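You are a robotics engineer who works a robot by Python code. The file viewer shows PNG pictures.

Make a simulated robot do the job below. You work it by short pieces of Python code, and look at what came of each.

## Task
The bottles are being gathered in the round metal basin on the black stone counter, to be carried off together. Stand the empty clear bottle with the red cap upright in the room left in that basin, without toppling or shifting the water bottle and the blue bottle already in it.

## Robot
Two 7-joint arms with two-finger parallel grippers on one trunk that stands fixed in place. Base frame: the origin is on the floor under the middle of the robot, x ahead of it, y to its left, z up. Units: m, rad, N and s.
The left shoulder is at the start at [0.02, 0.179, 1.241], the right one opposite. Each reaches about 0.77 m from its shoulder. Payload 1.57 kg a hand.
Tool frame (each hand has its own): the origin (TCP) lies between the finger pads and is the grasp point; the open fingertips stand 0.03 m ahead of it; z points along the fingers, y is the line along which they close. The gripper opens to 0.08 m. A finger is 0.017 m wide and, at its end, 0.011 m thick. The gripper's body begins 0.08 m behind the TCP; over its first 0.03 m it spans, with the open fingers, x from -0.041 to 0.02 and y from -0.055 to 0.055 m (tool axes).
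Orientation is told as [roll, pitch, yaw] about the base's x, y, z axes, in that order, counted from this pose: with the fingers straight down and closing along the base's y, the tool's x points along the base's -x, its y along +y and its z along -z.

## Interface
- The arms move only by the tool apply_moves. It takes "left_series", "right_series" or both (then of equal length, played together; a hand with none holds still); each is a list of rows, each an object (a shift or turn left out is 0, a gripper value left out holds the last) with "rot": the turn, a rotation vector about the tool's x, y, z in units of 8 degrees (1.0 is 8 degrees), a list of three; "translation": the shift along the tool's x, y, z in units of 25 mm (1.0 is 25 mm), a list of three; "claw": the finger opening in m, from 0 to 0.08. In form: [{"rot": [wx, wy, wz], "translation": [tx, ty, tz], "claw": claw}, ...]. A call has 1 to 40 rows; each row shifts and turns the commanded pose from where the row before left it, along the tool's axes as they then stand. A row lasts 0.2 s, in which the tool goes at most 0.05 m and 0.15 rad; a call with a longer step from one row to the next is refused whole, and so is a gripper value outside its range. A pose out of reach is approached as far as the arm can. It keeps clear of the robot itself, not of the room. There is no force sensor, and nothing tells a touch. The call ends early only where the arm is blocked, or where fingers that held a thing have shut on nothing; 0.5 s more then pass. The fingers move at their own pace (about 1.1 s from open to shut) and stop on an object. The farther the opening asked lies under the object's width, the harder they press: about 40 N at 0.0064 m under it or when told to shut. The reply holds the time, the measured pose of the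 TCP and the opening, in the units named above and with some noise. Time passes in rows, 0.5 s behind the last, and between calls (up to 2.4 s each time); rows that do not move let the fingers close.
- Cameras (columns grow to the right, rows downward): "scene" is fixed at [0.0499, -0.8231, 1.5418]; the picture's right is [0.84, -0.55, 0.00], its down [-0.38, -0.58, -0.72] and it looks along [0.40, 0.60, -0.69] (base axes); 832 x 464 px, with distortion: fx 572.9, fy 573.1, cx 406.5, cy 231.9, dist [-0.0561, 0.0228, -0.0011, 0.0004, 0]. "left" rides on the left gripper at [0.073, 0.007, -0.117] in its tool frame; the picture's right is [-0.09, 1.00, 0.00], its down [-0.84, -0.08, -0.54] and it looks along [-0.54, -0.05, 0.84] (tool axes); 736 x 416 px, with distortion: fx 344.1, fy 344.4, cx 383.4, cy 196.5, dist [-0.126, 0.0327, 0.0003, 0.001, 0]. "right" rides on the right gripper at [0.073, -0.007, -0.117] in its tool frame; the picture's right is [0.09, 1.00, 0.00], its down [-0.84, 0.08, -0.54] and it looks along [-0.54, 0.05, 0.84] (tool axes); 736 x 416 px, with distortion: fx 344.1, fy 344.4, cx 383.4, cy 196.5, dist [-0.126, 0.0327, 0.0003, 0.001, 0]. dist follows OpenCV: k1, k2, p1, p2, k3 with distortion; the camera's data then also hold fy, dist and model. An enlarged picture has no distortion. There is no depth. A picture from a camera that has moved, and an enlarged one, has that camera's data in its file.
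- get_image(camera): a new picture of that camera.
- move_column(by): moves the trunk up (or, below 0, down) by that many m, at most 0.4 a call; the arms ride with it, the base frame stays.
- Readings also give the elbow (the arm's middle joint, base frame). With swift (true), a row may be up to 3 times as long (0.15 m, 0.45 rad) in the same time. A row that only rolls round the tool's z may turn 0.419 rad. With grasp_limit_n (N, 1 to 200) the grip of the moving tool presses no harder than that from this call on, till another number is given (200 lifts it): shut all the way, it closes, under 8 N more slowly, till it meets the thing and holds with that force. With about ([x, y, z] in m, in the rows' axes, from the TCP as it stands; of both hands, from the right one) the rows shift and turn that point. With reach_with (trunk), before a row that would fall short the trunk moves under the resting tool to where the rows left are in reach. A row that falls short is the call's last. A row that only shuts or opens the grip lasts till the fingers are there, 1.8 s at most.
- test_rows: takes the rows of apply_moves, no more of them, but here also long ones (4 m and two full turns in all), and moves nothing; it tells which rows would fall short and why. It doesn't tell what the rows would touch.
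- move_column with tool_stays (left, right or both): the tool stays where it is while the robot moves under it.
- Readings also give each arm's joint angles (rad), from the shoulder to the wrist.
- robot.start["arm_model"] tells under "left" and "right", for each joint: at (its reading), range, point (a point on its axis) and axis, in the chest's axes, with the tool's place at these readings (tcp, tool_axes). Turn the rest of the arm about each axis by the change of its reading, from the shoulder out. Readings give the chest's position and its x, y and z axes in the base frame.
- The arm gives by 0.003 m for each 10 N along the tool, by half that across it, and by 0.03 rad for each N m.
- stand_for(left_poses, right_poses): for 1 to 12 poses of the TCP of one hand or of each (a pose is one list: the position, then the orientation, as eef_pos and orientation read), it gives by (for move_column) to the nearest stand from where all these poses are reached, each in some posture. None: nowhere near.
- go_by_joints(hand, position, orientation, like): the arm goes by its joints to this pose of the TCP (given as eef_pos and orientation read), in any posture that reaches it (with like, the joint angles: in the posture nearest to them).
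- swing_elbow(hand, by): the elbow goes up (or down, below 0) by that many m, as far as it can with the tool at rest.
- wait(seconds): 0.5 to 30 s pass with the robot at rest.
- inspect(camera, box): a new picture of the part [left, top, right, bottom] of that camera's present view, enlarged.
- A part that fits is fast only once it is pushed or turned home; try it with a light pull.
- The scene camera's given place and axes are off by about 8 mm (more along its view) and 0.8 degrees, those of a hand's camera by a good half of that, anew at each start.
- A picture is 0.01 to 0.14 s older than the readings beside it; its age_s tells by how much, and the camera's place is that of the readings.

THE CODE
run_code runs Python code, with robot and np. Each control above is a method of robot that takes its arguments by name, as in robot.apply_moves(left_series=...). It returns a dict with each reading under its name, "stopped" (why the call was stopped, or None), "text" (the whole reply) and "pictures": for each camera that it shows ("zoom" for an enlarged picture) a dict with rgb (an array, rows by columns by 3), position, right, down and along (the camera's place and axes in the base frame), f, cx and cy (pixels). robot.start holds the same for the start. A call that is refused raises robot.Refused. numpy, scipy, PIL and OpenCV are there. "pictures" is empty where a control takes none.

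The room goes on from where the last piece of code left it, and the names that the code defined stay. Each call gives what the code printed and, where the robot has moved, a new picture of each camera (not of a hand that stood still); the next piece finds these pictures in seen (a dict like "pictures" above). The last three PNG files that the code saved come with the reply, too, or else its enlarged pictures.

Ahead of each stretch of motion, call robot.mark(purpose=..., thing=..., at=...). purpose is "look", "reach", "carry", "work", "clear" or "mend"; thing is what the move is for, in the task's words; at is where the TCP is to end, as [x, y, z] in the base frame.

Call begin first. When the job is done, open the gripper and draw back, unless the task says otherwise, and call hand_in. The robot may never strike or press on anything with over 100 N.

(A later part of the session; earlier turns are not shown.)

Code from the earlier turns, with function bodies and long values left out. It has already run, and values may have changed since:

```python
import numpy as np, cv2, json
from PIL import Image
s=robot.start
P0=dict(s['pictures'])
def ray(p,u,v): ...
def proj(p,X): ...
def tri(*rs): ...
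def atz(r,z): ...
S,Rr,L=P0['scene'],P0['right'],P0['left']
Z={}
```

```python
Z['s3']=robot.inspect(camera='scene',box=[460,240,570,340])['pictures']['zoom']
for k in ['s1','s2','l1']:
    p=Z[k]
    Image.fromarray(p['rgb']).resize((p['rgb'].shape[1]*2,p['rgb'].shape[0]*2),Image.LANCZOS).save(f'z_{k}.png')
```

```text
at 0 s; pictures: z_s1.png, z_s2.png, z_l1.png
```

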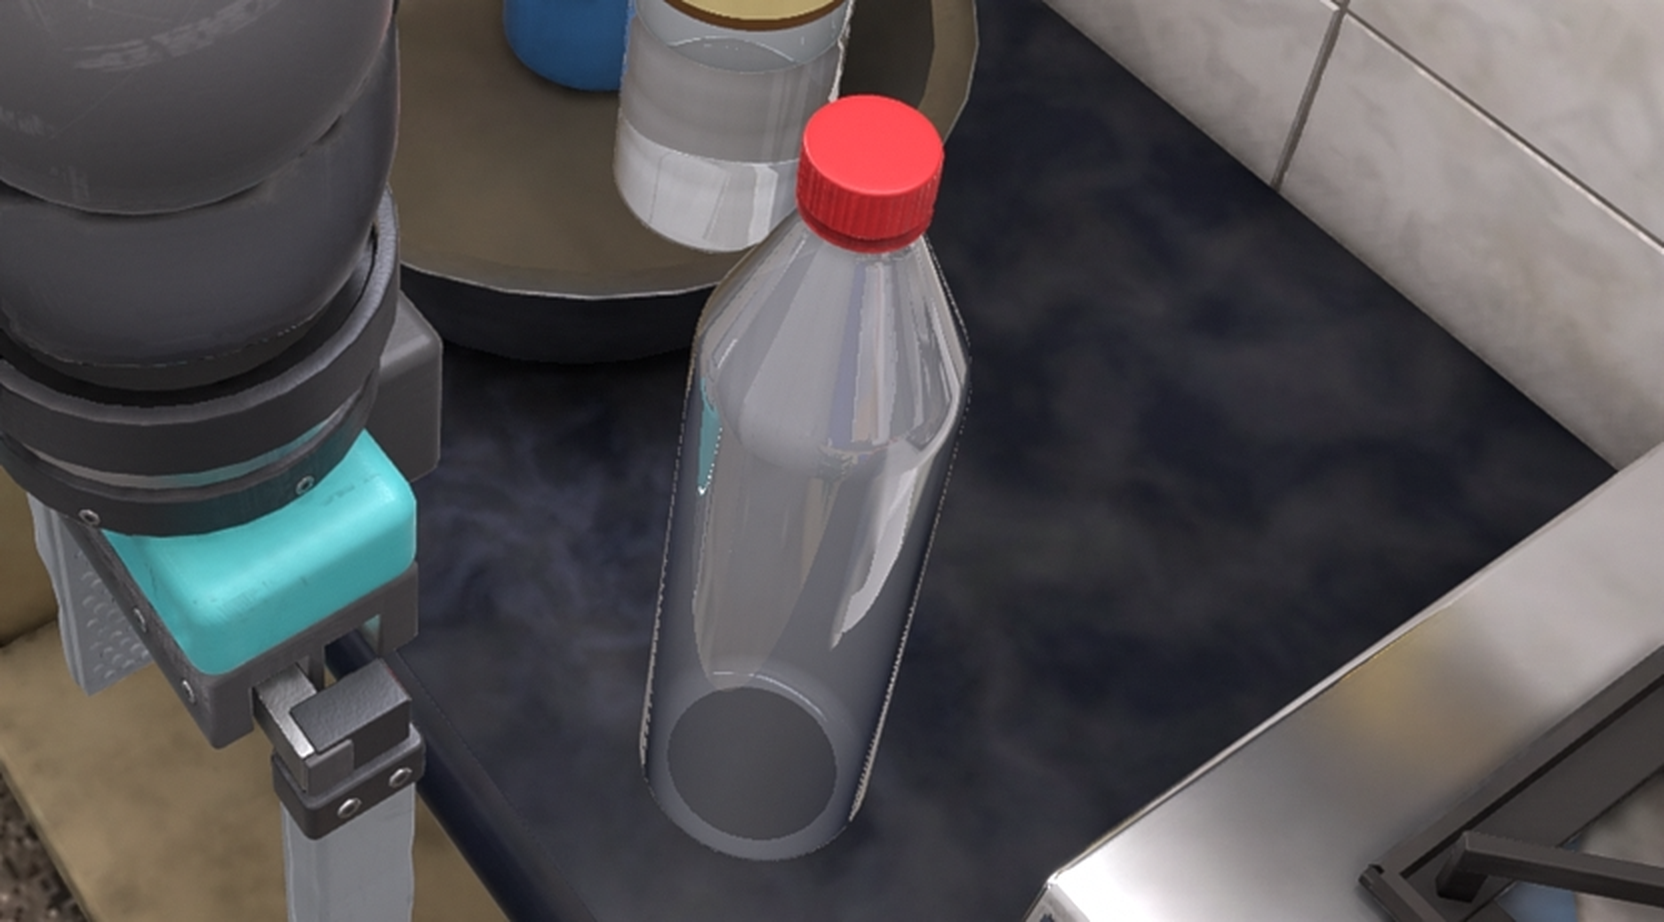

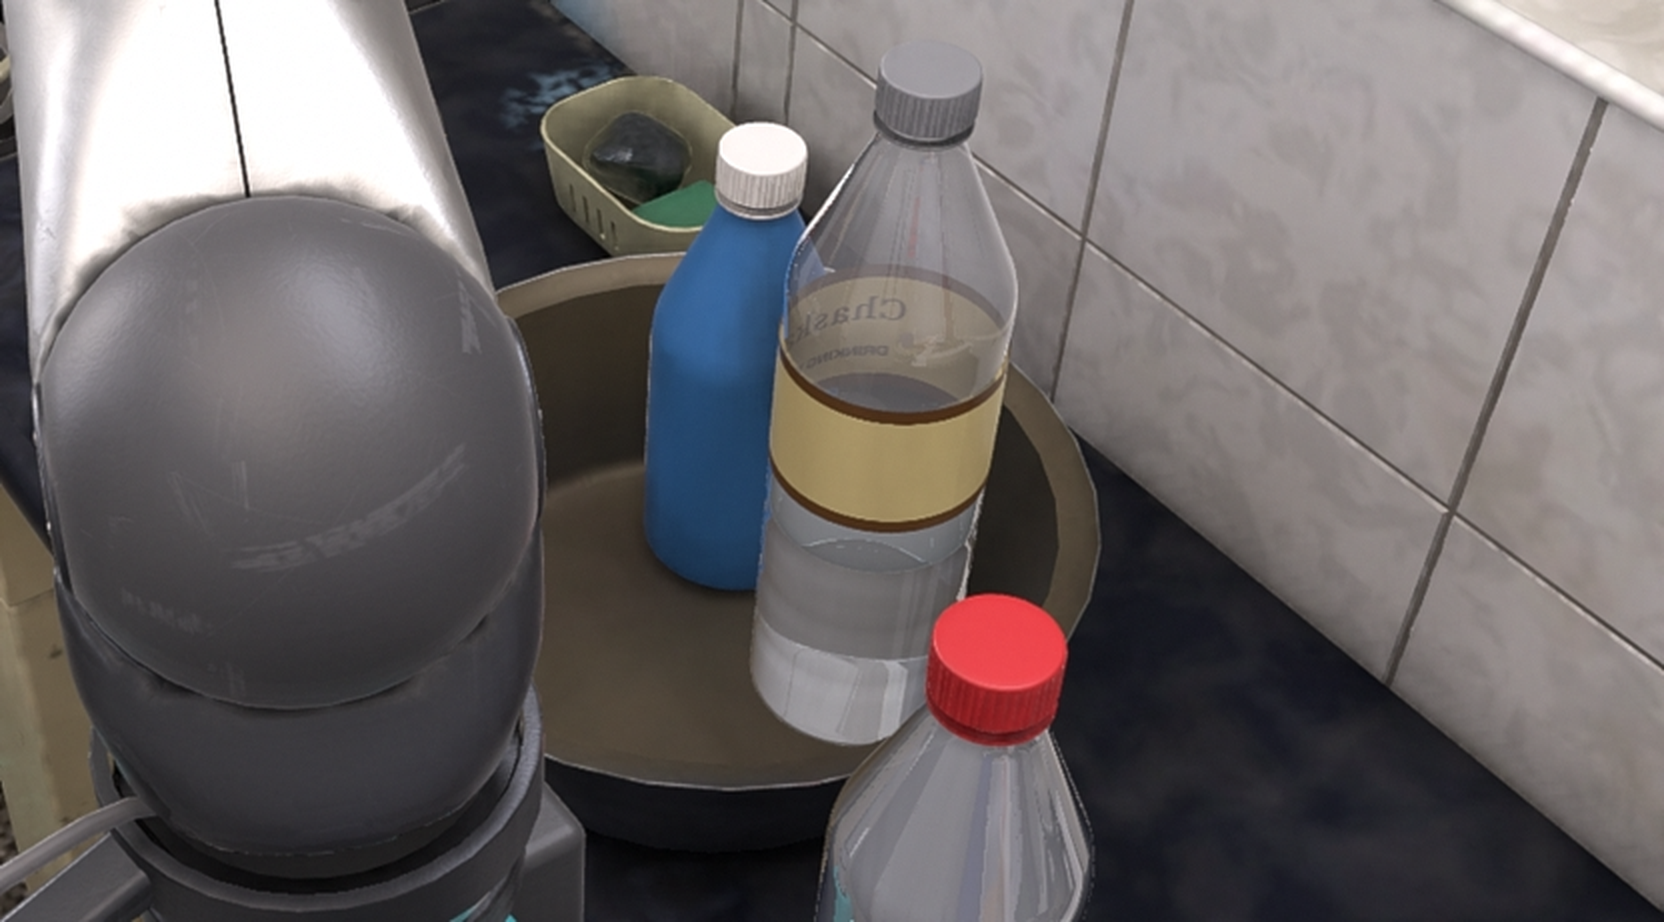

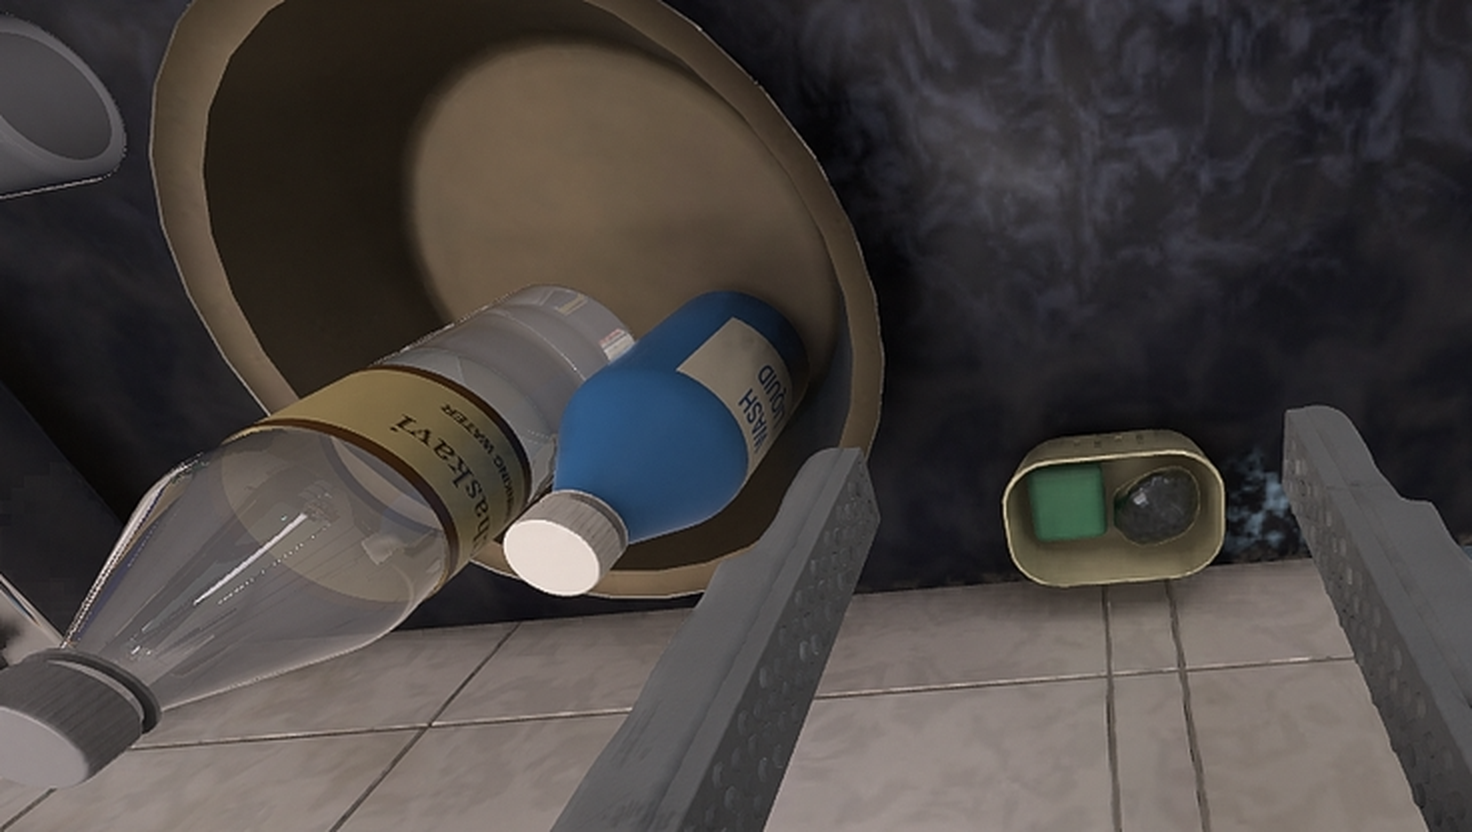

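```python
from scipy.optimize import least_squares
from scipy.spatial.transform import Rotation as Ro
def Rtool(o): return Ro.from_euler('xyz',o).as_matrix()@np.diag([-1,1,-1.])
for hand,cam in(('right',Rr),('left',L)):
    Rt=Rtool(s[hand+'_orientation']);t=np.array(s[hand+'_eef_pos'])
    pts=np.array([[x,y,0.03] for y in(-.04,.04) for x in(.0085,-.0085)])@Rt.T+t
    print(hand,proj(cam,pts)*2, 'scene',proj(S,pts)*2)
camof={'s':0,'r':1,'l':2}
def cray(key,u,v,c,sc=2):
    p=Z[key];o,d=ray(p,(u+.5)/sc-.5,(v+.5)/sc-.5)
    B=np.stack([p['right'],p['down'],p['along']],1)
    return (camof[key[0]],o,B.T@d,B)
def app(r,c):
    i,o,dc,B=r;cc=c[6*i:6*i+6]
    d=B@Ro.from_rotvec(cc[3:]).apply(dc)
    return o+B@cc[:3], d/np.linalg.norm(d)
obs={
'rimo':{'l1':[(190,0),(158,80),(151,150),(163,228),(195,310),(252,397),(680,596),(882,400),(885,355),(876,290),(852,222),(815,155),(765,90),(700,28),(660,0)],
 'r1':[(760,266),(830,248),(900,240),(985,240),(1058,253),(1125,277),(1178,312),(1208,355),(1219,400),(1215,450),(1195,500),(1160,548),(1100,595),(1015,645),(550,375),(500,425),(465,485),(454,535),(458,582),(480,622),(520,660),(565,684),(605,696)],
 's2':[(497,291),(560,268),(620,256),(680,252),(1012,362),(1055,405),(1080,445),(1097,495),(1100,550),(1090,602),(545,755),(620,778),(720,789),(790,787),(845,778)]},
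'rimi':{'l1':[(278,2),(232,55),(210,100),(203,165),(212,235),(240,305),(290,385),(630,571),(700,565),(840,440),(850,385),(848,320),(830,255),(795,185),(740,112),(680,58),(600,12)],
 'r1':[(775,290),(850,266),(920,263),(985,267),(1050,285),(1110,318),(1150,365),(1168,420),(1160,470),(1130,520),(1075,575),(1005,618),(527,435),(495,490),(487,535),(495,580),(530,630),(595,665)],
 's2':[(520,314),(590,292),(665,283),(1005,405),(1042,460),(1057,530),(1048,595)]},
'floor':{'l1':[(412,190),(425,110),(470,58),(550,37),(620,50),(420,255),(450,315)],'r1':[(985,290),(975,360),(940,410),(895,445)],'s2':[(550,488),(600,468),(640,462)]},
'disc':{'r3':[(479,305),(666,158),(853,300),(660,461)],'s1':[(668,760),(750,687),(836,767),(755,840)],'l1':[(112,130),(75,159),(60,52),(20,135)]},
'body':{'r3':[(413,350),(410,800),(918,275),(1028,825)],'r1':[(152,400),(151,580),(372,345),(412,550)],'s1':[(641,740),(668,540),(692,370),(865,800),(915,615),(968,410)],'l1':[(0,198),(100,180)]},
'redtop':{'s1':[(804,142),(943,148),(872,95),(875,194)]},
'whitetop':{'s2':[(719,148),(806,150),(762,123),(762,176)],'l1':[(504,545),(600,568),(535,519),(570,595)]},
'graytop':{'s2':[(880,67),(982,72),(930,40),(931,99)],'l1':[(84,772),(55,786),(0,706),(50,730)]},
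'blue':{'s2':[(649,350),(645,520)],'l1':[(600,372),(690,303),(750,475),(800,400)]},
'water':{'s2':[(780,350),(770,455),(1006,370),(988,475)],'l1':[(228,440),(365,368),(460,570)]},
'wallbase':{'l1':[(400,631),(690,607),(860,593),(1300,558)],'s2':[(1090,447),(1388,684),(1660,905),(560,10)],'r1':[(0,588),(460,614),(1335,670)]},
'tileh':{'l1':[(140,748),(430,725),(820,696),(1350,658)],'s2':[(793,20),(1084,237),(1450,511),(1660,670)]},
'v1':{'s2':[(1128,0),(1084,237),(1054,400)],'l1':[(520,622),(430,725),(332,830)]},
'v0':{'s2':[(1603,100),(1450,511),(1388,684)]},
'v2':{'s2':[(795,0),(787,120)],'l1':[(1105,590),(1115,830)]},
'v3':{'s2':[(740,0),(735,115)],'l1':[(1170,585),(1205,830)],'r1':[(1095,705),(1180,830)]},
}
RAYS={n:[cray(k,u,v,None) for k,l in o.items() for u,v in l] for n,o in obs.items()}
init=dict(zc=.78,bx=.5,by=-.3,zr=.88,Ro=.14,zi=.88,Ri=.125,Rf=.1,cx=.405,cy=-.54,rd=.028,rb=.037,zt=1.07,rc=.017,ux=.53,uy=-.26,uz=1.01,ur=.015,ub=.035,wx=.53,wy=-.35,wz=1.1,wr=.016,wb=.04,xw=.7,yaw=0,zh=.88,v0=-.5,v1=-.3,v2=-.1,v3=-.05)
names=list(init)
def circ(r,x,y,z,R): P=atz(r,z);return np.hypot(P[0]-x,P[1]-y)-R
def cyl(r,x,y,R):
    o,d=r;n=np.array([-d[1],d[0]]);n/=np.linalg.norm(n);return abs((np.array([x,y])-o[:2])@n)-R
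def wall(r,m):
    o,d=r;n=np.array([1,m['yaw'],0]);return o+d*(m['xw']-o@n)/(d@n)
def F(n,r,m):
    if n=='rimo':return circ(r,m['bx'],m['by'],m['zr'],m['Ro'])/.001
    if n=='rimi':return circ(r,m['bx'],m['by'],m['zi'],m['Ri'])/.001
    if n=='floor':return circ(r,m['bx'],m['by'],m['zc']+.006,m['Rf'])/.003
    if n=='disc':return circ(r,m['cx'],m['cy'],m['zc']+.001,m['rd'])/.0007
    if n=='body':return cyl(r,m['cx'],m['cy'],m['rb'])/.0007
    if n=='redtop':return circ(r,m['cx'],m['cy'],m['zt'],m['rc'])/.0007
    if n=='whitetop':return circ(r,m['ux'],m['uy'],m['uz'],m['ur'])/.0007
    if n=='graytop':return circ(r,m['wx'],m['wy'],m['wz'],m['wr'])/.001
    if n=='blue':return cyl(r,m['ux'],m['uy'],m['ub'])/.001
    if n=='water':return cyl(r,m['wx'],m['wy'],m['wb'])/.001
    if n=='wallbase':return (wall(r,m)[2]-m['zc'])/.002
    if n=='tileh':return (wall(r,m)[2]-m['zh'])/.0015
    return (wall(r,m)[1]-m[n])/.0015
sig=np.array([.005,.005,.008,.009,.009,.009]+[.003,.003,.004,.005,.005,.005]*2)
def res(x,det=False):
    c=x[:18];m=dict(zip(names,x[18:]))
    D={n:np.array([F(n,app(r,c),m) for r in rs]) for n,rs in RAYS.items()}
    if det:return D
    return np.concatenate(list(D.values())+[c/sig])
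sol=least_squares(res,np.r_[np.zeros(18),list(init.values())],loss='soft_l1',f_scale=2,x_scale=.01)
sd=np.sqrt(np.diag(np.linalg.inv(sol.jac.T@sol.jac)))
C=sol.x[:18];M=dict(zip(names,sol.x[18:]))
print(C.reshape(3,6));print({k:(round(v,4),round(e,4)) for (k,v),e in zip(M.items(),sd[18:])})
for n,d in res(sol.x,True).items():print(n,np.round(d,1))
```

```text
right [[598.1872 277.7287]
 [600.6996 342.2076]
 [939.3754 305.9703]
 [924.4396 367.6768]] scene [[784.5594 932.9425]
 [818.4059 911.4666]
 [690.8645 790.6122]
 [722.8855 772.7496]]
left [[593.8272 303.9067]
 [608.7378 365.7777]
 [935.6587 275.4999]
 [933.1436 340.3328]] scene [[734.6783 135.6951]
 [753.3586 129.9268]
 [685.4948  96.6758]
 [703.5401  91.4693]]
[[ 0.0016 -0.0016  0.353  -0.0007 -0.0033  0.0037]
 [ 0.004   0.1232  0.0077 -0.0002 -0.0003  0.0001]
 [-0.5172 -0.0908 -0.0872  0.0017 -0.001  -0.0002]]
{'zc': (np.float64(1.2528), np.float64(0.0081)), 'bx': (np.float64(0.2197), np.float64(0.0064)), 'by': (np.float64(-0.5776), np.float64(0.0053)), 'zr': (np.float64(1.2587), np.float64(0.0074)), 'Ro': (np.float64(0.0094), np.float64(0.0019)), 'zi': (np.float64(1.2585), np.float64(0.0074)), 'Ri': (np.float64(0.0084), np.float64(0.0017)), 'Rf': (np.float64(0.0047), np.float64(0.0012)), 'cx': (np.float64(0.2127), np.float64(0.0057)), 'cy': (np.float64(-0.5932), np.float64(0.0037)), 'rd': (np.float64(0.0018), np.float64(0.0004)), 'rb': (np.float64(0.0023), np.float64(0.0005)), 'zt': (np.float64(1.2713), np.float64(0.006)), 'rc': (np.float64(0.001), np.float64(0.0004)), 'ux': (np.float64(0.2229), np.float64(0.0068)), 'uy': (np.float64(-0.5748), np.float64(0.0057)), 'uz': (np.float64(1.2659), np.float64(0.0065)), 'ur': (np.float64(0.001), np.float64(0.0003)), 'ub': (np.float64(0.0024), np.float64(0.0007)), 'wx': (np.float64(0.2222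), np.float64(0.0068)), 'wy': (np.float64(-0.5807), np.float64(0.0049)), 'wz': (np.float64(1.2716), np.float64(0.0059)), 'wr': (np.float64(0.001), np.float64(0.0005)), 'wb': (np.float64(0.0025), np.float64(0.0006)), 'xw': (np.float64(0.2599), np.float64(0.0171)), 'yaw': (np.float64(-0.0484), np.float64(0.0276)), 'zh': (np.float64(1.261), np.float64(0.0072)), 'v0': (np.float64(-0.5896), np.float64(0.004)), 'v1': (np.float64(-0.5814), np.float64(0.0049)), 'v2': (np.float64(-0.5638), np.float64(0.0077)), 'v3': (np.float64(-0.5612), np.float64(0.0081))}
rimo [-0.1 -0.1 -0.   0.   0.1  0.1 -0.  -0.   0.   0.  -0.  -0.  -0.1 -0.1
 -0.1 -0.   0.  -0.  -0.  -0.1 -0.1 -0.  -0.  -0.   0.   0.1  0.2  0.
 -0.  -0.   0.  -0.  -0.  -0.  -0.1 -0.1 -0.1 -0.2 -0.1  0.   0.   0.
  0.   0.1  0.1  0.   0.   0.   0.1  0.1  0.1  0.1  0.1]
rimi [-0.  -0.   0.  -0.   0.  -0.  -0.  -0.   0.   0.  -0.   0.   0.   0.
  0.  -0.  -0.1 -0.1  0.1  0.1  0.  -0.  -0.1 -0.1 -0.   0.1  0.1  0.1
 -0.   0.   0.   0.   0.   0.  -0.1 -0.   0.  -0.   0.   0.1  0.   0.1]
floor [-0.2  0.2  0.6  0.9  1.  -0.5 -0.8  1.1  0.4 -0.1 -0.6 -0.3 -0.7 -0.9]
disc [-0.1  0.2 -0.2 -0.6 -0.  -0.7 -0.2  0.4  0.9  0.3  0.4 -0.4]
body [-0.1 -0.  -0.1 -0.2 -0.   0.  -0.2 -0.3 -0.2 -0.1 -0.   0.1  0.  -0.1
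  0.5  0.5]
redtop [ 0.2 -0.2  0.  -0. ]
whitetop [ 0.  -0.1  0.   0.1 -0.  -0.  -0.1  0.1]
graytop [ 0.2 -0.1 -0.1  0.2  0.1  0.1 -0.2 -0.1]
blue [ 0.1 -0.1  0.   0.   0.  -0.1]
water [ 0.1  0.  -0.   0.  -0.1 -0.   0.1]
wallbase [1.7 1.2 1.  0.3 1.1 1.4 1.5 0.7 0.9 0.6 0.3]
tileh [ 0.7  0.3 -0.3 -1.  -0.3 -0.   0.2  0.3]
v1 [ 2.9  2.7  2.6 -2.8 -2.7 -2.7]
v0 [ 0.1  0.  -0.1]
v2 [-0.5 -0.6  0.5  0.6]
v3 [-0.5 -0.7  0.5  0.5  0.1  0.1]
at 0 s; pictures: none, as the robot has not moved
```

```python
Z['r0']=Rr;Z['l0']=L;Z['s0']=S
def tp(hand,p,st=s): return Rtool(st[hand+'_orientation'])@np.array(p)+np.array(st[hand+'_eef_pos'])
tipobs=[('right',cray('r0',595,302,None),1,-1),('right',cray('r0',596,360,None),-1,-1),('right',cray('r0',945,333,None),1,1),('right',cray('r0',931,390,None),-1,1),
('left',cray('l0',586,314,None),1,-1),('left',cray('l0',602,370,None),-1,-1),('left',cray('l0',931,283,None),1,1),('left',cray('l0',930,343,None),-1,1),
('right',cray('s1',90,695,None),1,1)]
init.update(tw=.0075,tz=.03,tx=0.,ty=.04);names=list(init)
def res(x,det=False):
    c=x[:18];m=dict(zip(names,x[18:]))
    ref=np.array([m['bx'],m['by'],m['zr']])
    D={}
    for n,rs in RAYS.items():
        l=[]
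        for r in rs:
            a=app(r,c);l.append(F(n,a,m)*0.65/np.linalg.norm(a[0]-ref))
        D[n]=np.array(l)
    l=[]
    for h,r,a,b in tipobs:
        o,d=app(r,c);X=tp(h,[m['tx']+a*m['tw'],b*m['ty'],m['tz']]);e=(X-o)-d*((X-o)@d);l+=list(e/(.0006 if r[0] else .0015))
    D['tips']=np.array(l)
    D['pri']=np.array([(m['tz']-.03)/.001,m['tx']/.0007,(m['ty']-.04)/.001])
    if det:return D
    return np.concatenate(list(D.values())+[c/sig])
sol=least_squares(res,np.r_[np.zeros(18),list(init.values())],x_scale=.01)
sd=np.sqrt(np.diag(np.linalg.inv(sol.jac.T@sol.jac)))
C=sol.x[:18];M=dict(zip(names,sol.x[18:]))
print(C.reshape(3,6));print(', '.join(f'{k}={v:.4f}±{e:.4f}' for (k,v),e in zip(M.items(),sd[18:])))
for n,d in res(sol.x,True).items():print(n,np.round(d,1))
```

```text
[[ 0.0189 -0.0242 -0.0033 -0.0429 -0.0484  0.0275]
 [-0.0011 -0.0058  0.0109  0.0084  0.0076 -0.0253]
 [-0.0021  0.0078  0.0084  0.0653  0.0212 -0.0144]]
zc=0.8055±0.0021, bx=0.4699±0.0012, by=-0.2986±0.0004, zr=0.8871±0.0020, Ro=0.1458±0.0002, zi=0.8838±0.0020, Ri=0.1306±0.0002, Rf=0.1028±0.0007, cx=0.3680±0.0012, cy=-0.5450±0.0004, rd=0.0271±0.0002, rb=0.0361±0.0002, zt=1.1019±0.0023, rc=0.0166±0.0005, ux=0.5233±0.0012, uy=-0.2529±0.0006, uz=1.0019±0.0020, ur=0.0157±0.0002, ub=0.0376±0.0004, wx=0.5186±0.0012, wy=-0.3432±0.0008, wz=1.0930±0.0020, wr=0.0185±0.0005, wb=0.0405±0.0004, xw=0.6592±0.0014, yaw=-0.0121±0.0018, zh=0.9238±0.0021, v0=-0.4931±0.0014, v1=-0.3868±0.0010, v2=-0.0708±0.0010, v3=-0.0355±0.0010, tw=0.0074±0.0003, tz=0.0299±0.0010, tx=0.0009±0.0007, ty=0.0387±0.0006
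rimo [ 3.3  2.6  2.6  1.8  0.2 -2.4 -3.3  3.1  3.3  2.2  0.1 -1.8 -3.3 -4.4
 -5.5 -1.4 -0.6 -1.  -0.6 -0.9 -0.1  1.   1.1  1.1  1.6  2.3  2.8 -0.8
 -2.7 -1.3 -0.7 -0.6 -0.8 -0.  -0.8 -1.2 -1.9 -3.6  2.6  1.9  0.8 -0.6
 -1.   0.7  1.6  2.4  3.   3.8 -0.6 -0.1  0.2  1.   1.4]
rimi [ 2.1  2.5  3.6  2.4  1.2 -2.2 -5.  -4.1  0.1  3.9  2.6  2.2  0.6 -1.
 -2.  -3.2 -5.9 -3.5  1.4  0.5  0.7 -0.3 -0.7 -1.   0.8  1.6  0.9  0.1
 -2.6 -0.6  0.2  0.2  0.4  0.7 -1.7  2.6  1.1 -1.  -0.3  1.3  2.2  3.5]
floor [-1.1  1.7  3.   2.8  2.  -2.  -3.9  1.1  0.2 -0.6 -2.  -0.4 -0.9 -1.7]
disc [ -1.1  -0.1  -2.3  -4.4   6.6 -11.7  -1.3  11.6   9.3  -0.7   3.6  -8.9]
body [-1.3 -1.3 -1.9 -2.2 -1.3 -1.5 -2.5 -3.1  3.2 -0.3 -3.1 -0.1  2.6  4.3
  7.4  1. ]
redtop [-5.2  5.2 -1.   1.1]
whitetop [-1.2  2.5  0.3  0.9 -4.9  5.4 -6.3  4.7]
graytop [-3.5  0.5 -1.8 -1.2  5.8  0.  -4.3  1.2]
blue [  2.4   3.9   1.3   9.4  -3.2 -10.4]
water [ 0.6  1.9 -0.2 -0.9 -2.   4.8 -3.4]
wallbase [23.8 16.7 12.5  2.5  6.5  9.  10.3  3.6 10.6  6.4 -0.1]
tileh [  9.7   3.5  -3.6 -12.2  -0.8   1.    2.5   2.9]
v1 [ 38.6  39.7  40.5 -25.1 -17.  -13.9]
v0 [-1.2  0.4  0.8]
v2 [-16.2 -15.5   8.4   6.5]
v3 [-13.5 -12.9  11.6   7.   -4.5  -3.7]
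tips [-0.8 -0.3 -0.3 -0.2 -0.3 -0.   1.3  1.   1.   1.3  0.3  0.9 -2.   0.9
 -1.1 -1.3 -0.7 -0.4  0.6  0.9  0.4  0.7  0.3  0.4  3.5 -5.6 -2.5]
pri [-0.1  1.3 -1.3]
at 0 s; pictures: none, as the robot has not moved
```

```python
obs['v0']['l1']=obs['v1'].pop('l1')
RAYS={n:[cray(k,u,v,None) for k,l in o.items() for u,v in l] for n,o in obs.items()}
sol=least_squares(res,np.r_[np.zeros(18),list(init.values())],x_scale=.01)
sd=np.sqrt(np.diag(np.linalg.inv(sol.jac.T@sol.jac)))
C=sol.x[:18];M=dict(zip(names,sol.x[18:]))
print(C.reshape(3,6));print(', '.join(f'{k}={v:.4f}±{e:.4f}' for (k,v),e in zip(M.items(),sd[18:])))
for n,d in res(sol.x,True).items():print(n,np.round(d,1))
```

```text
[[ 0.0069  0.0001  0.0103 -0.0101 -0.0236 -0.0001]
 [ 0.001  -0.0053  0.0007 -0.0019 -0.0066 -0.0044]
 [ 0.0011 -0.0017 -0.001  -0.0056  0.0022  0.0032]]
zc=0.8062±0.0021, bx=0.4803±0.0012, by=-0.3024±0.0004, zr=0.8963±0.0020, Ro=0.1478±0.0002, zi=0.8925±0.0020, Ri=0.1325±0.0002, Rf=0.1071±0.0007, cx=0.3752±0.0012, cy=-0.5492±0.0004, rd=0.0269±0.0002, rb=0.0359±0.0002, zt=1.0983±0.0022, rc=0.0162±0.0005, ux=0.5291±0.0012, uy=-0.2584±0.0006, uz=1.0108±0.0019, ur=0.0161±0.0002, ub=0.0373±0.0004, wx=0.5192±0.0012, wy=-0.3507±0.0008, wz=1.1012±0.0019, wr=0.0156±0.0004, wb=0.0399±0.0004, xw=0.6976±0.0016, yaw=0.0031±0.0017, zh=0.9046±0.0021, v0=-0.4694±0.0010, v1=-0.2713±0.0015, v2=-0.0714±0.0010, v3=-0.0299±0.0010, tw=0.0079±0.0003, tz=0.0295±0.0010, tx=-0.0002±0.0007, ty=0.0407±0.0006
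rimo [-0.1 -1.1 -0.5  0.2  1.1  1.7 -0.7 -0.6  0.5  0.9  0.7  0.4  0.2 -0.1
 -1.2  0.1  0.8  0.2  0.1 -0.6 -0.4  0.2 -0.1 -0.4  0.1  1.1  2.1 -0.8
 -1.6 -0.3  0.  -0.2 -0.4  0.5  0.   0.2 -0.1 -1.4 -0.   0.5  0.5  0.
 -0.7 -0.  -0.  -0.2 -0.4  0.1 -0.3  0.  -0.2 -0.1 -0.2]
rimi [ 0.6  0.1  1.   0.3  0.4 -1.  -1.  -0.4  0.6 -0.6 -1.1 -0.   0.2  0.5
  1.2  0.7 -1.8 -2.8  2.1  1.   0.9 -0.5 -1.5 -2.1 -0.5  0.6  0.3  0.5
 -1.2 -0.4  0.4  0.4  0.9  1.9  0.4  0.7  0.4 -0.4 -0.4 -0.1 -0.6  0. ]
floor [-1.2  0.1  0.5 -0.1 -1.2 -0.5 -1.   0.6  1.2  1.5  0.9  0.2  0.4  0.1]
disc [-0.4 -0.4 -0.5 -0.6 -0.2 -0.4 -0.3  0.1  0.2 -0.6  1.   1.2]
body [-0.  -0.2  0.   0.2 -0.2 -0.5  0.  -0.2 -0.4 -0.3 -0.5  0.7  0.7  0.1
  0.1  0.3]
redtop [ 0.7 -0.5 -0.  -0.3]
whitetop [ 0.  -0.2  0.2  0.8 -0.  -0.6 -0.   0.2]
graytop [ 0.6  0.1  0.6  1.  -0.1 -0.7  0.7 -1. ]
blue [ 1.1  0.2 -0.2 -0.6  0.8 -0.6]
water [-0.1 -0.1 -0.2  0.  -0.6 -0.   0.8]
wallbase [ 0.1 -0.4 -0.7 -0.3 -0.5  0.6  0.7  0.3  0.1 -0.4  0.8]
tileh [ 0.5 -0.7 -0.6  0.6  0.6  0.4 -0.1 -0.6]
v1 [ 0.8 -0.  -0.8]
v0 [-0.1 -0.2 -0.7 -0.3  1.5 -0.6]
v2 [ 0.1 -0.7  0.2  0.1]
v3 [-0.1 -1.2  0.2 -0.9  0.2  1.4]
tips [ 0.2  0.   0.1  0.5  0.7  0.1 -0.2 -0.2 -0.2 -0.4 -0.4 -0.4 -0.3  0.1
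 -0.2 -0.2 -0.6  0.1  0.2  0.5  0.2  0.   0.1  0.   0.  -0.5 -0.3]
pri [-0.5 -0.3  0.7]
at 0 s; pictures: none, as the robot has not moved
```

```python
def rows_from(p0,R0,poses,claws=None):
    rows=[];p=np.array(p0,float);R=R0
    for i,(q,Q) in enumerate(poses):
        q=np.array(q,float)
        r={'translation':(R.T@(q-p)/.025).tolist(),'rot':(Ro.from_matrix(R.T@Q).as_rotvec()/np.radians(8)).tolist()}
        if claws is not None and claws[i] is not None:r['claw']=float(claws[i])
        rows.append(r);p,R=q,Q
    return rows
RD=Rtool([0,0,0])
way=[[.375,-.549,1.15],[.375,-.549,1.108],[.375,-.549,1.225],[.433,-.296,1.225],[.433,-.296,1.112],[.433,-.296,1.18],[.30,-.40,1.2]]
print(robot.test_rows(right_series=rows_from(s['right_eef_pos'],RD,[(w,RD) for w in way]))['text'])
print(robot.stand_for(right_poses=[w+[0,0,0] for w in way])['text'])
def corr(p,i):
    q=dict(p);B=np.stack([p['right'],p['down'],p['along']],1);cc=C[6*i:6*i+6]
    q['position']=np.array(p['position'])+B@cc[:3];B2=B@Ro.from_rotvec(cc[3:]).as_matrix()
    q['right'],q['down'],q['along']=B2.T;return q
def ring(x,y,z,r,n=60):
    a=np.linspace(0,2*np.pi,n);return np.stack([x+r*np.cos(a),y+r*np.sin(a),np.full(n,z)],1)
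def draw(p,curves,fn,sc=2):
    im=cv2.resize(p['rgb'],None,fx=sc,fy=sc,interpolation=cv2.INTER_CUBIC).copy()
    for c in curves:
        uv=(proj(p,c)+.5)*sc-.5;cv2.polylines(im,[np.round(uv*16).astype(np.int32)],False,(0,255,0),1,cv2.LINE_AA,4)
    Image.fromarray(im).save(fn)
draw(corr(Z['s3'],0),[ring(M['cx'],M['cy'],M['zt']-d,r) for d,r in((0,.0162),(.017,.0162),(.023,.015),(.08,.036))],'cap.png')
```

```text
every row is in reach
by: 0.1
at 0 s; pictures: scene, cap.png
```

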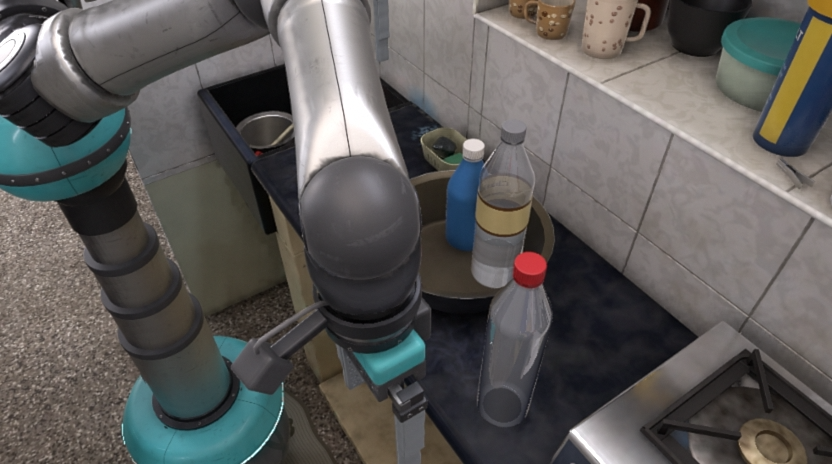

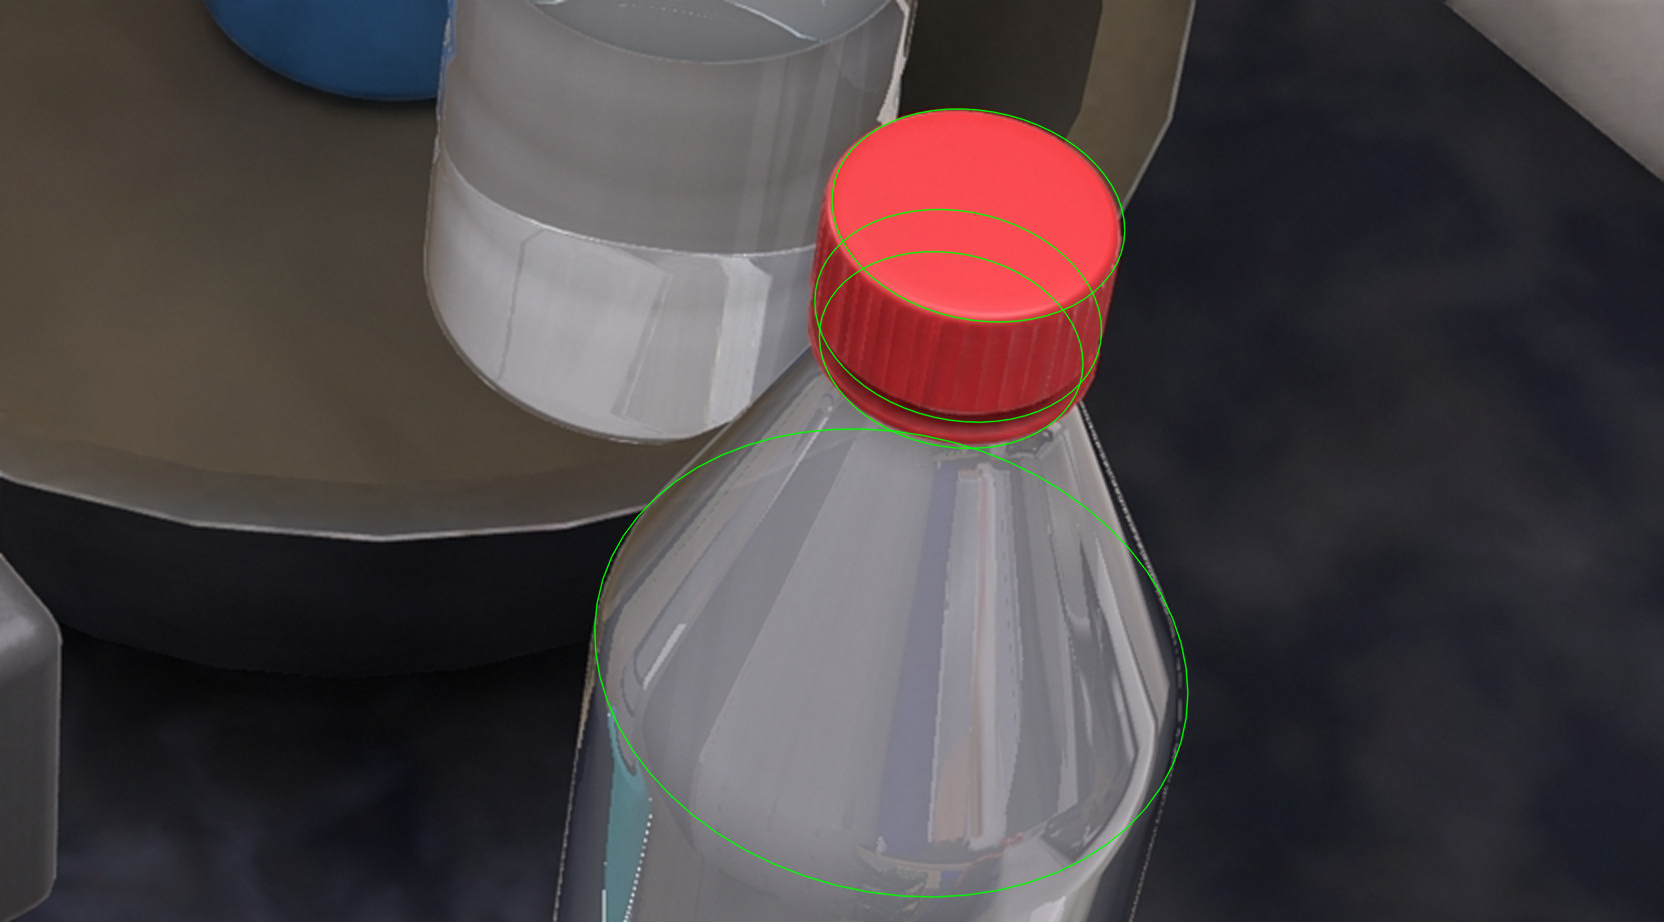

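```python
from scipy.special import comb
def bez(ctrl,n):
    ctrl=np.array(ctrl,float);k=len(ctrl)-1
    t=np.linspace(0,1,400)[:,None]
    c=sum(comb(k,i)*t**i*(1-t)**(k-i)*ctrl[i] for i in range(k+1))
    return along(c,n)
def along(c,n):
    sl=np.r_[0,np.cumsum(np.linalg.norm(np.diff(c,axis=0),axis=1))]
    u=np.arange(1,n+1)/n;u=(1-np.cos(np.pi*u))/2
    return np.stack([np.interp(u*sl[-1],sl,c[:,j]) for j in range(3)],1)
p0=np.array(s['right_eef_pos']);pre=np.array([.375,-.549,1.148])
path=bez([p0,[.23,-.586,1.165],[.35,-.555,1.18],pre],10)
robot.mark(purpose='reach',thing='empty clear bottle with the red cap',at=[.375,-.549,1.107])
r=robot.apply_moves(right_series=rows_from(p0,RD,[(w,RD) for w in path],[.06]*10))
print(r['text'])
```

```text
time_s: 2.4
left_eef_pos: [0.4577, -0.0652, 1.1408]
left_orientation: [0.001, -0.001, -0.001]
left_finger_gap: 0.08
left_joint angles: [1.532, -0.073, -1.035, 1.047, 1.244, -2.011, 1.035]
left_elbow: [0.3089, 0.1324, 1.2425]
right_eef_pos: [0.3743, -0.5476, 1.1487]
right_orientation: [0.002, 0.002, 0.002]
right_finger_gap: 0.0601
right_joint angles: [1.934, 0.33, 1.642, 0.939, 1.182, 1.621, 1.874]
right_elbow: [0.2695, -0.2977, 1.3371]
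right joints allow a turn about the tool's z of: [1.047, -5.236]
trunk travel left (down, up): [-0.294, 0.276]
chest position: [0.0002, -0.0004, 1.2406]
chest axes: [[1.0, 0.0, 0.0], [0.0, 1.0, 0.0001], [0.0, -0.0001, 1.0]]
at 2 s; pictures: scene, right
```

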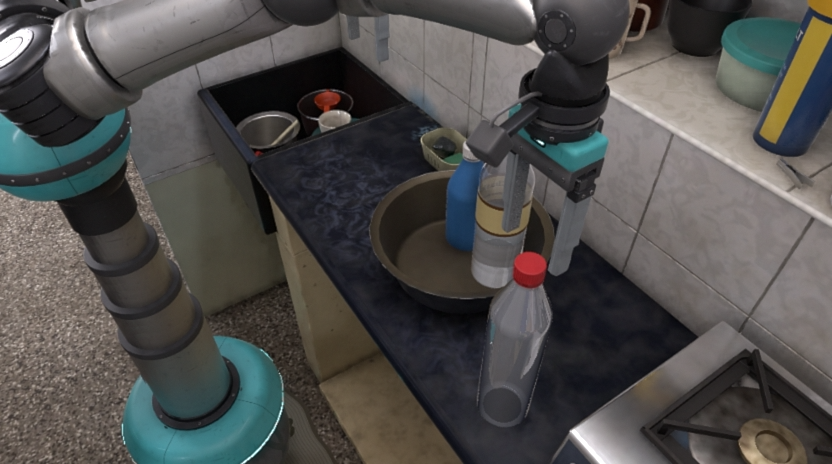

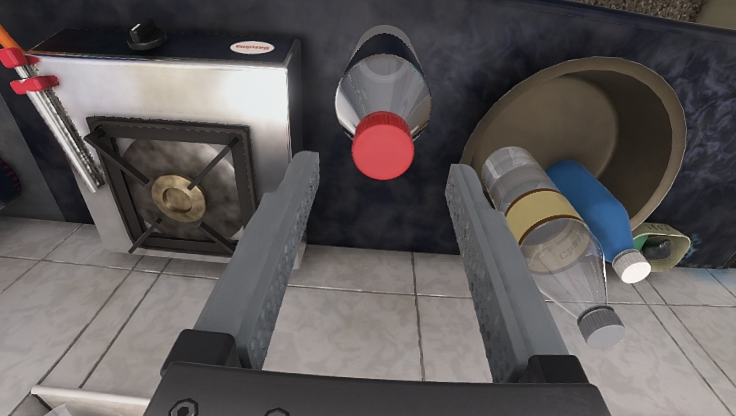

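```python
P1=dict(seen);st1=r
def model(): return [ring(M['cx'],M['cy'],M['zt'],.0162),ring(M['cx'],M['cy'],M['zc']+.008,M['rb']),ring(M['bx'],M['by'],M['zr'],M['Ro']),ring(M['bx'],M['by'],M['zc']+.006,M['Rf']),ring(M['ux'],M['uy'],M['uz'],M['ur']),ring(M['wx'],M['wy'],M['wz'],M['wr']),ring(.433,-.296,M['zc']+.004,.036),ring(M['ux'],M['uy'],M['zc']+.012,M['ub']),ring(M['wx'],M['wy'],M['zc']+.012,M['wb'])]
def tips(st): 
    g=st['right_finger_gap']/2
    return [np.array([tp('right',[x,sg*y,.03],st) for x,y in((.0085,g),(-.0085,g),(-.0085,g+.011),(.0085,g+.011),(.0085,g))]) for sg in(1,-1)]
Z['s4']=robot.inspect(camera='scene',box=[360,140,610,330])['pictures']['zoom']
draw(corr(P1['right'],1),model()+tips(r),'a.png');draw(corr(Z['s4'],0),model()+tips(r),'b.png')
print(tri(ray(corr(P1['right'],1),382.5,152),ray(corr(Z['s3'],0),975/2,214/2)))
```

```text
(array([ 0.3767, -0.5473,  1.0951]), [0.0004, 0.0004])
at 2 s; pictures: a.png, b.png
```

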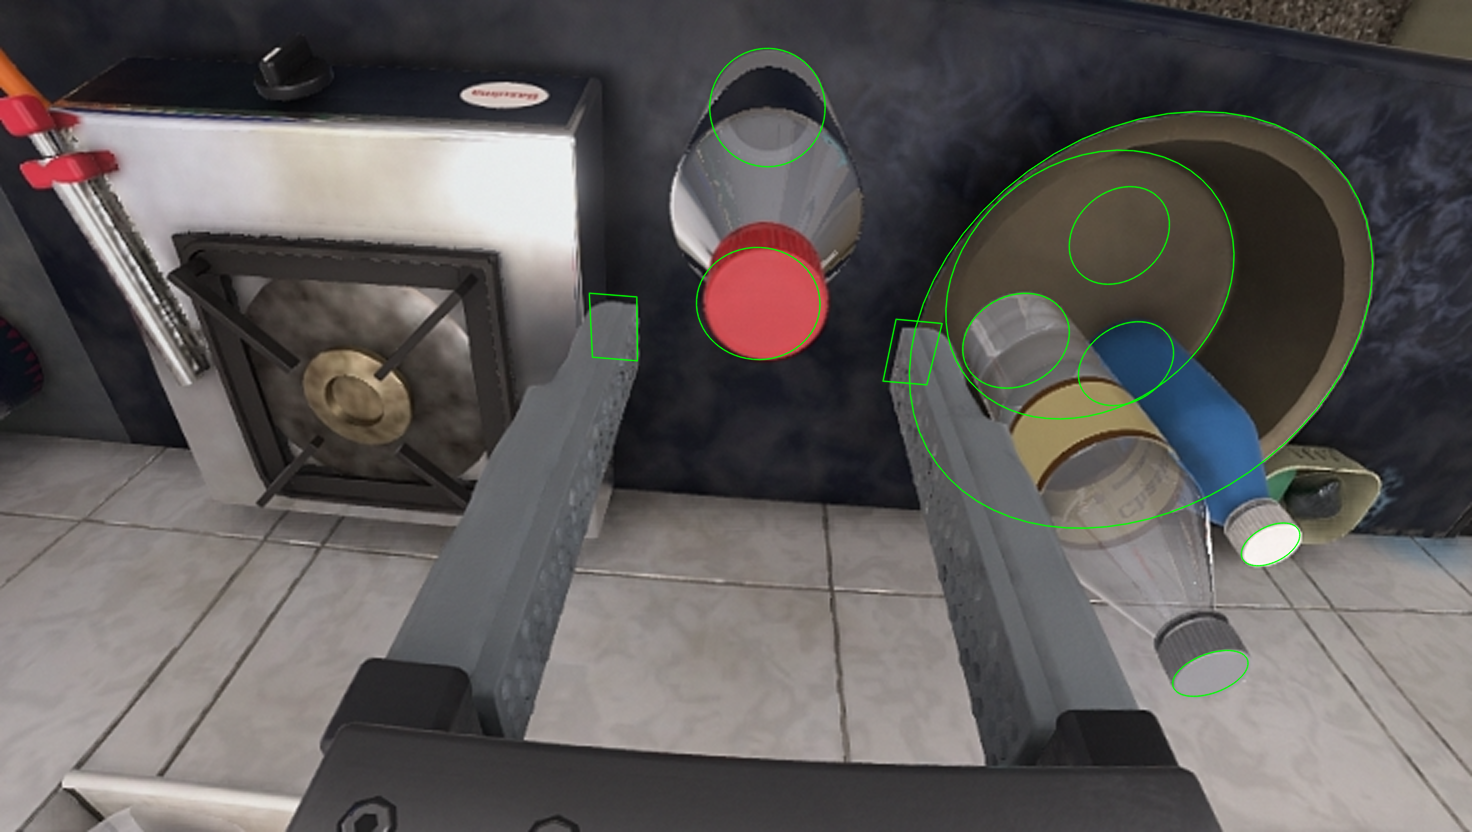

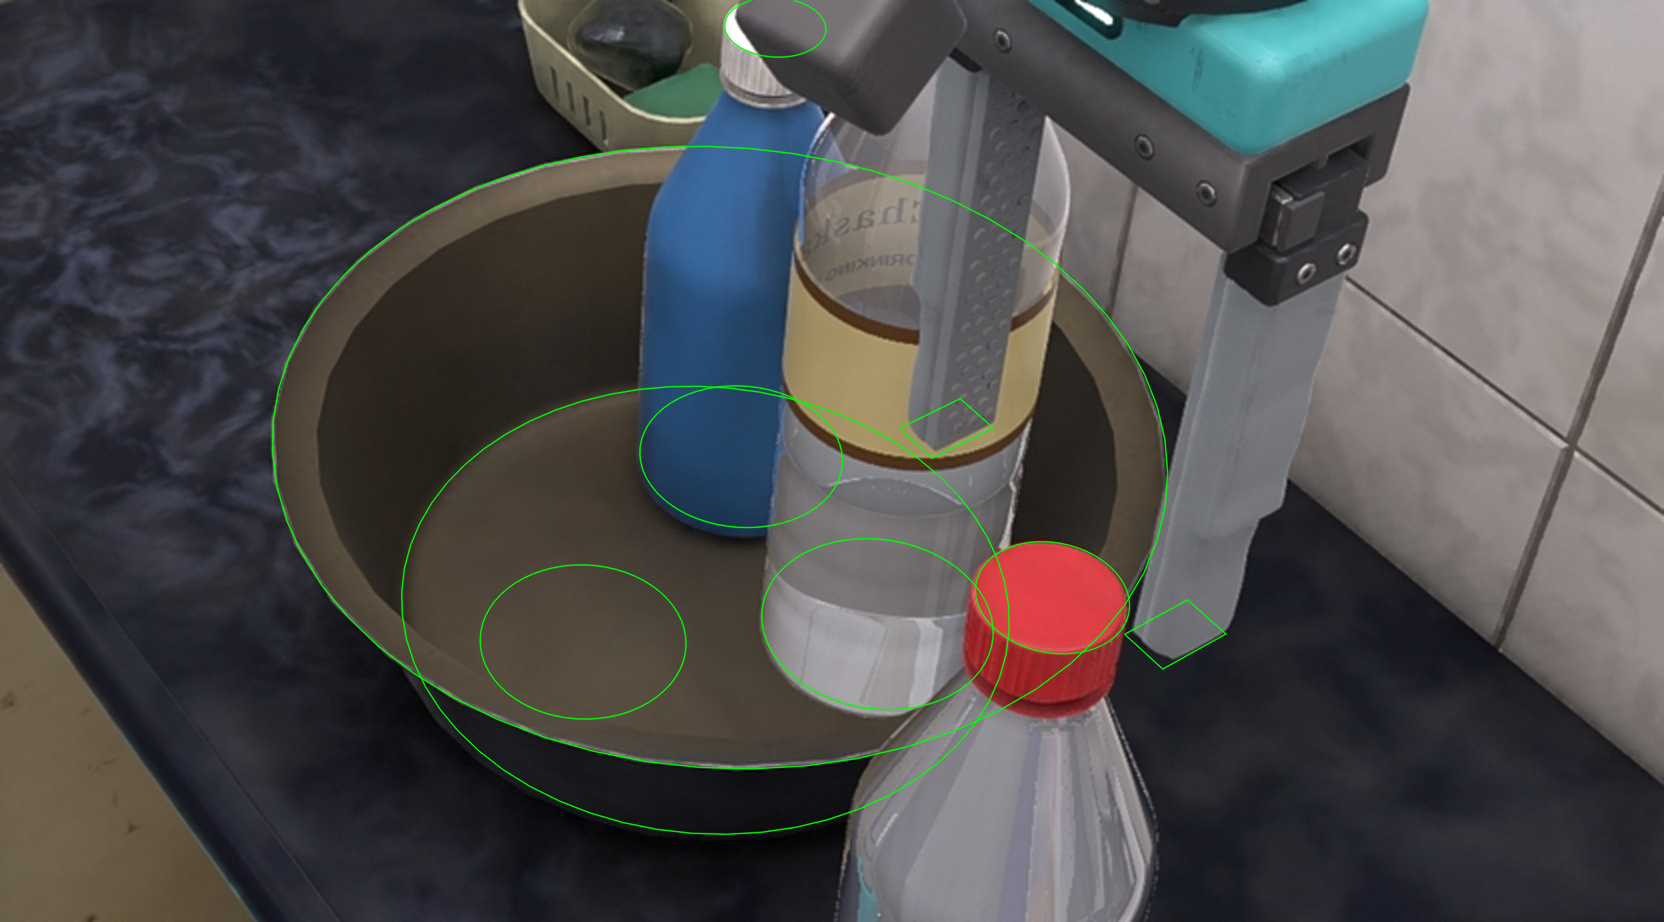

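```python
cur=np.array(r['right_eef_pos']);g=np.array([.3758,-.5476,1.106])
path=list(bez([cur,g],4))+[g]
r=robot.apply_moves(right_series=rows_from(cur,RD,[(w,RD) for w in path],[None]*4+[0.0]),grasp_limit_n=20)
print(r['text']);stg=r
Z['g1']=robot.inspect(camera='scene',box=[440,200,620,440])['pictures']['zoom']
```

```text
time_s: 8.6
left_eef_pos: [0.4576, -0.0652, 1.1409]
left_orientation: [0.001, -0.001, -0.001]
left_finger_gap: 0.08
left_joint angles: [1.532, -0.073, -1.035, 1.047, 1.244, -2.011, 1.035]
left_elbow: [0.3089, 0.1324, 1.2425]
right_eef_pos: [0.3746, -0.5473, 1.1045]
right_orientation: [0.003, 0.0, 0.0]
right_finger_gap: 0.0325
right_joint angles: [1.857, 0.316, 1.695, 1.007, 1.227, 1.543, 1.84]
right_elbow: [0.2799, -0.2963, 1.3143]
right joints allow a turn about the tool's z of: [1.047, -5.236]
trunk travel left (down, up): [-0.294, 0.276]
chest position: [0.0002, -0.0002, 1.2406]
chest axes: [[1.0, 0.0, 0.0], [0.0, 1.0, 0.0], [0.0, 0.0, 1.0]]
at 9 s; pictures: scene, right, 016_zoom.png
```

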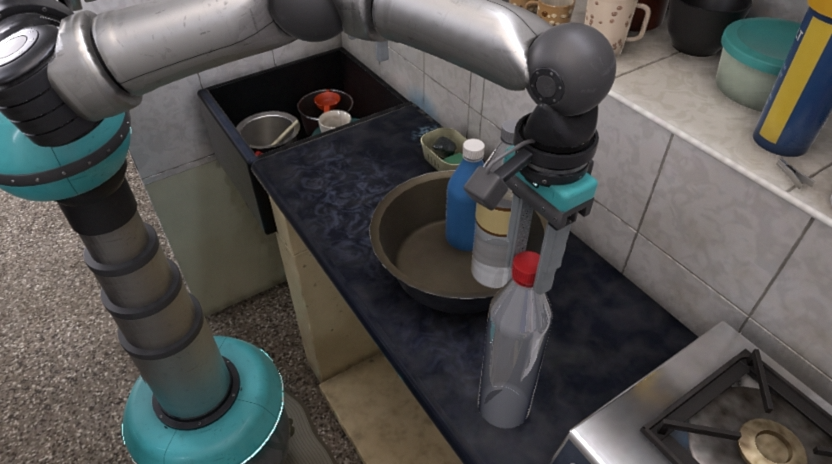

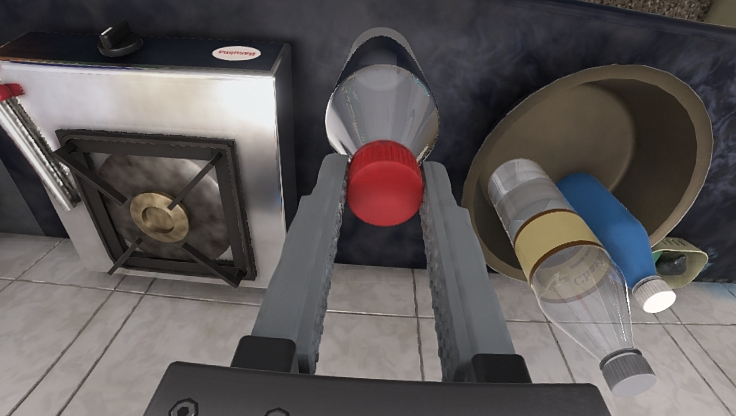

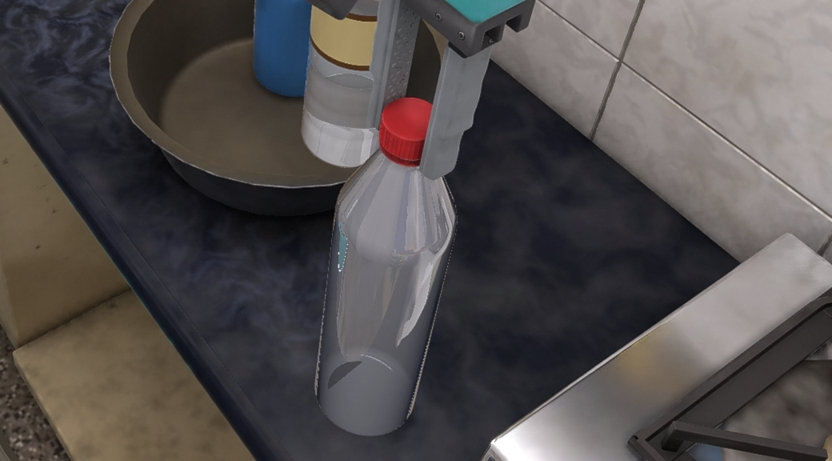

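```python
def bz(ctrl,n=100):
    ctrl=np.array(ctrl,float);k=len(ctrl)-1;t=np.linspace(0,1,n)[:,None]
    return sum(comb(k,i)*t**i*(1-t)**(k-i)*ctrl[i] for i in range(k+1))
cur=np.array(r['right_eef_pos']);over=np.array([.430,-.295,1.19]);H=cur[2]-M['zc']
c=np.vstack([bz([cur,cur+[0,0,.09],[.375,-.54,1.228],[.383,-.465,1.228]]),bz([[.383,-.465,1.228],[.395,-.35,1.228],[.425,-.297,1.245],over])[1:]])
print('gap to water',(np.hypot(c[:,0]-M['wx'],c[:,1]-M['wy'])-.076).min(),'blue',(np.hypot(c[:,0]-M['ux'],c[:,1]-M['uy'])-.0735).min())
d=np.hypot(c[:,0]-M['bx'],c[:,1]-M['by']);m=(d<.148+.036+.01)&(d>.1325-.036-.01)
print('over rim',(c[m,2]-H-M['zr']).min())
path=along(c,17)
rows=rows_from(cur,RD,[(w,RD) for w in path])
t=robot.test_rows(right_series=rows)['text'];print(t)
if 'every row is in reach' in t:
    robot.mark(purpose='carry',thing='empty clear bottle with the red cap',at=[.430,-.295,1.108])
    r=robot.apply_moves(right_series=rows);print(r['text'])
    Z['c1']=robot.inspect(camera='scene',box=[340,20,580,320])['pictures']['zoom']
    Z['c2']=robot.get_image(camera='left')['pictures']['left']
    e=np.array(r['right_eef_pos'])
    held=[ring(e[0],e[1],e[2]-H+.001,.027),ring(e[0],e[1],e[2]-H+.01,.036),ring(e[0],e[1],e[2]-.008,.0162),ring(e[0],e[1],M['zc']+.004,.036)]
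    draw(corr(Z['c1'],0),held,'a.png');draw(corr(Z['c2'],2),held,'b.png')
```

```text
gap to water 0.029133049106641856 blue 0.03219465927700413
over rim 0.033408546743557976
every row is in reach
time_s: 16.1
left_eef_pos: [0.4576, -0.0651, 1.1409]
left_orientation: [0.001, -0.001, -0.002]
left_finger_gap: 0.08
left_joint angles: [1.532, -0.073, -1.035, 1.047, 1.244, -2.011, 1.035]
left_elbow: [0.3089, 0.1324, 1.2425]
right_eef_pos: [0.4326, -0.2956, 1.1899]
right_orientation: [0.0, 0.0, 0.0]
right_finger_gap: 0.0325
right_joint angles: [2.328, -0.319, 2.182, 1.449, 0.817, 1.412, 2.302]
right_elbow: [0.2355, -0.1098, 1.4225]
right joints allow a turn about the tool's z of: [0.698, -5.411]
trunk travel left (down, up): [-0.294, 0.276]
chest position: [0.0002, -0.0002, 1.2405]
chest axes: [[1.0, 0.0, 0.0], [0.0, 1.0, -0.0001], [0.0, 0.0001, 1.0]]
at 17 s; pictures: scene, right, a.png, b.png
```

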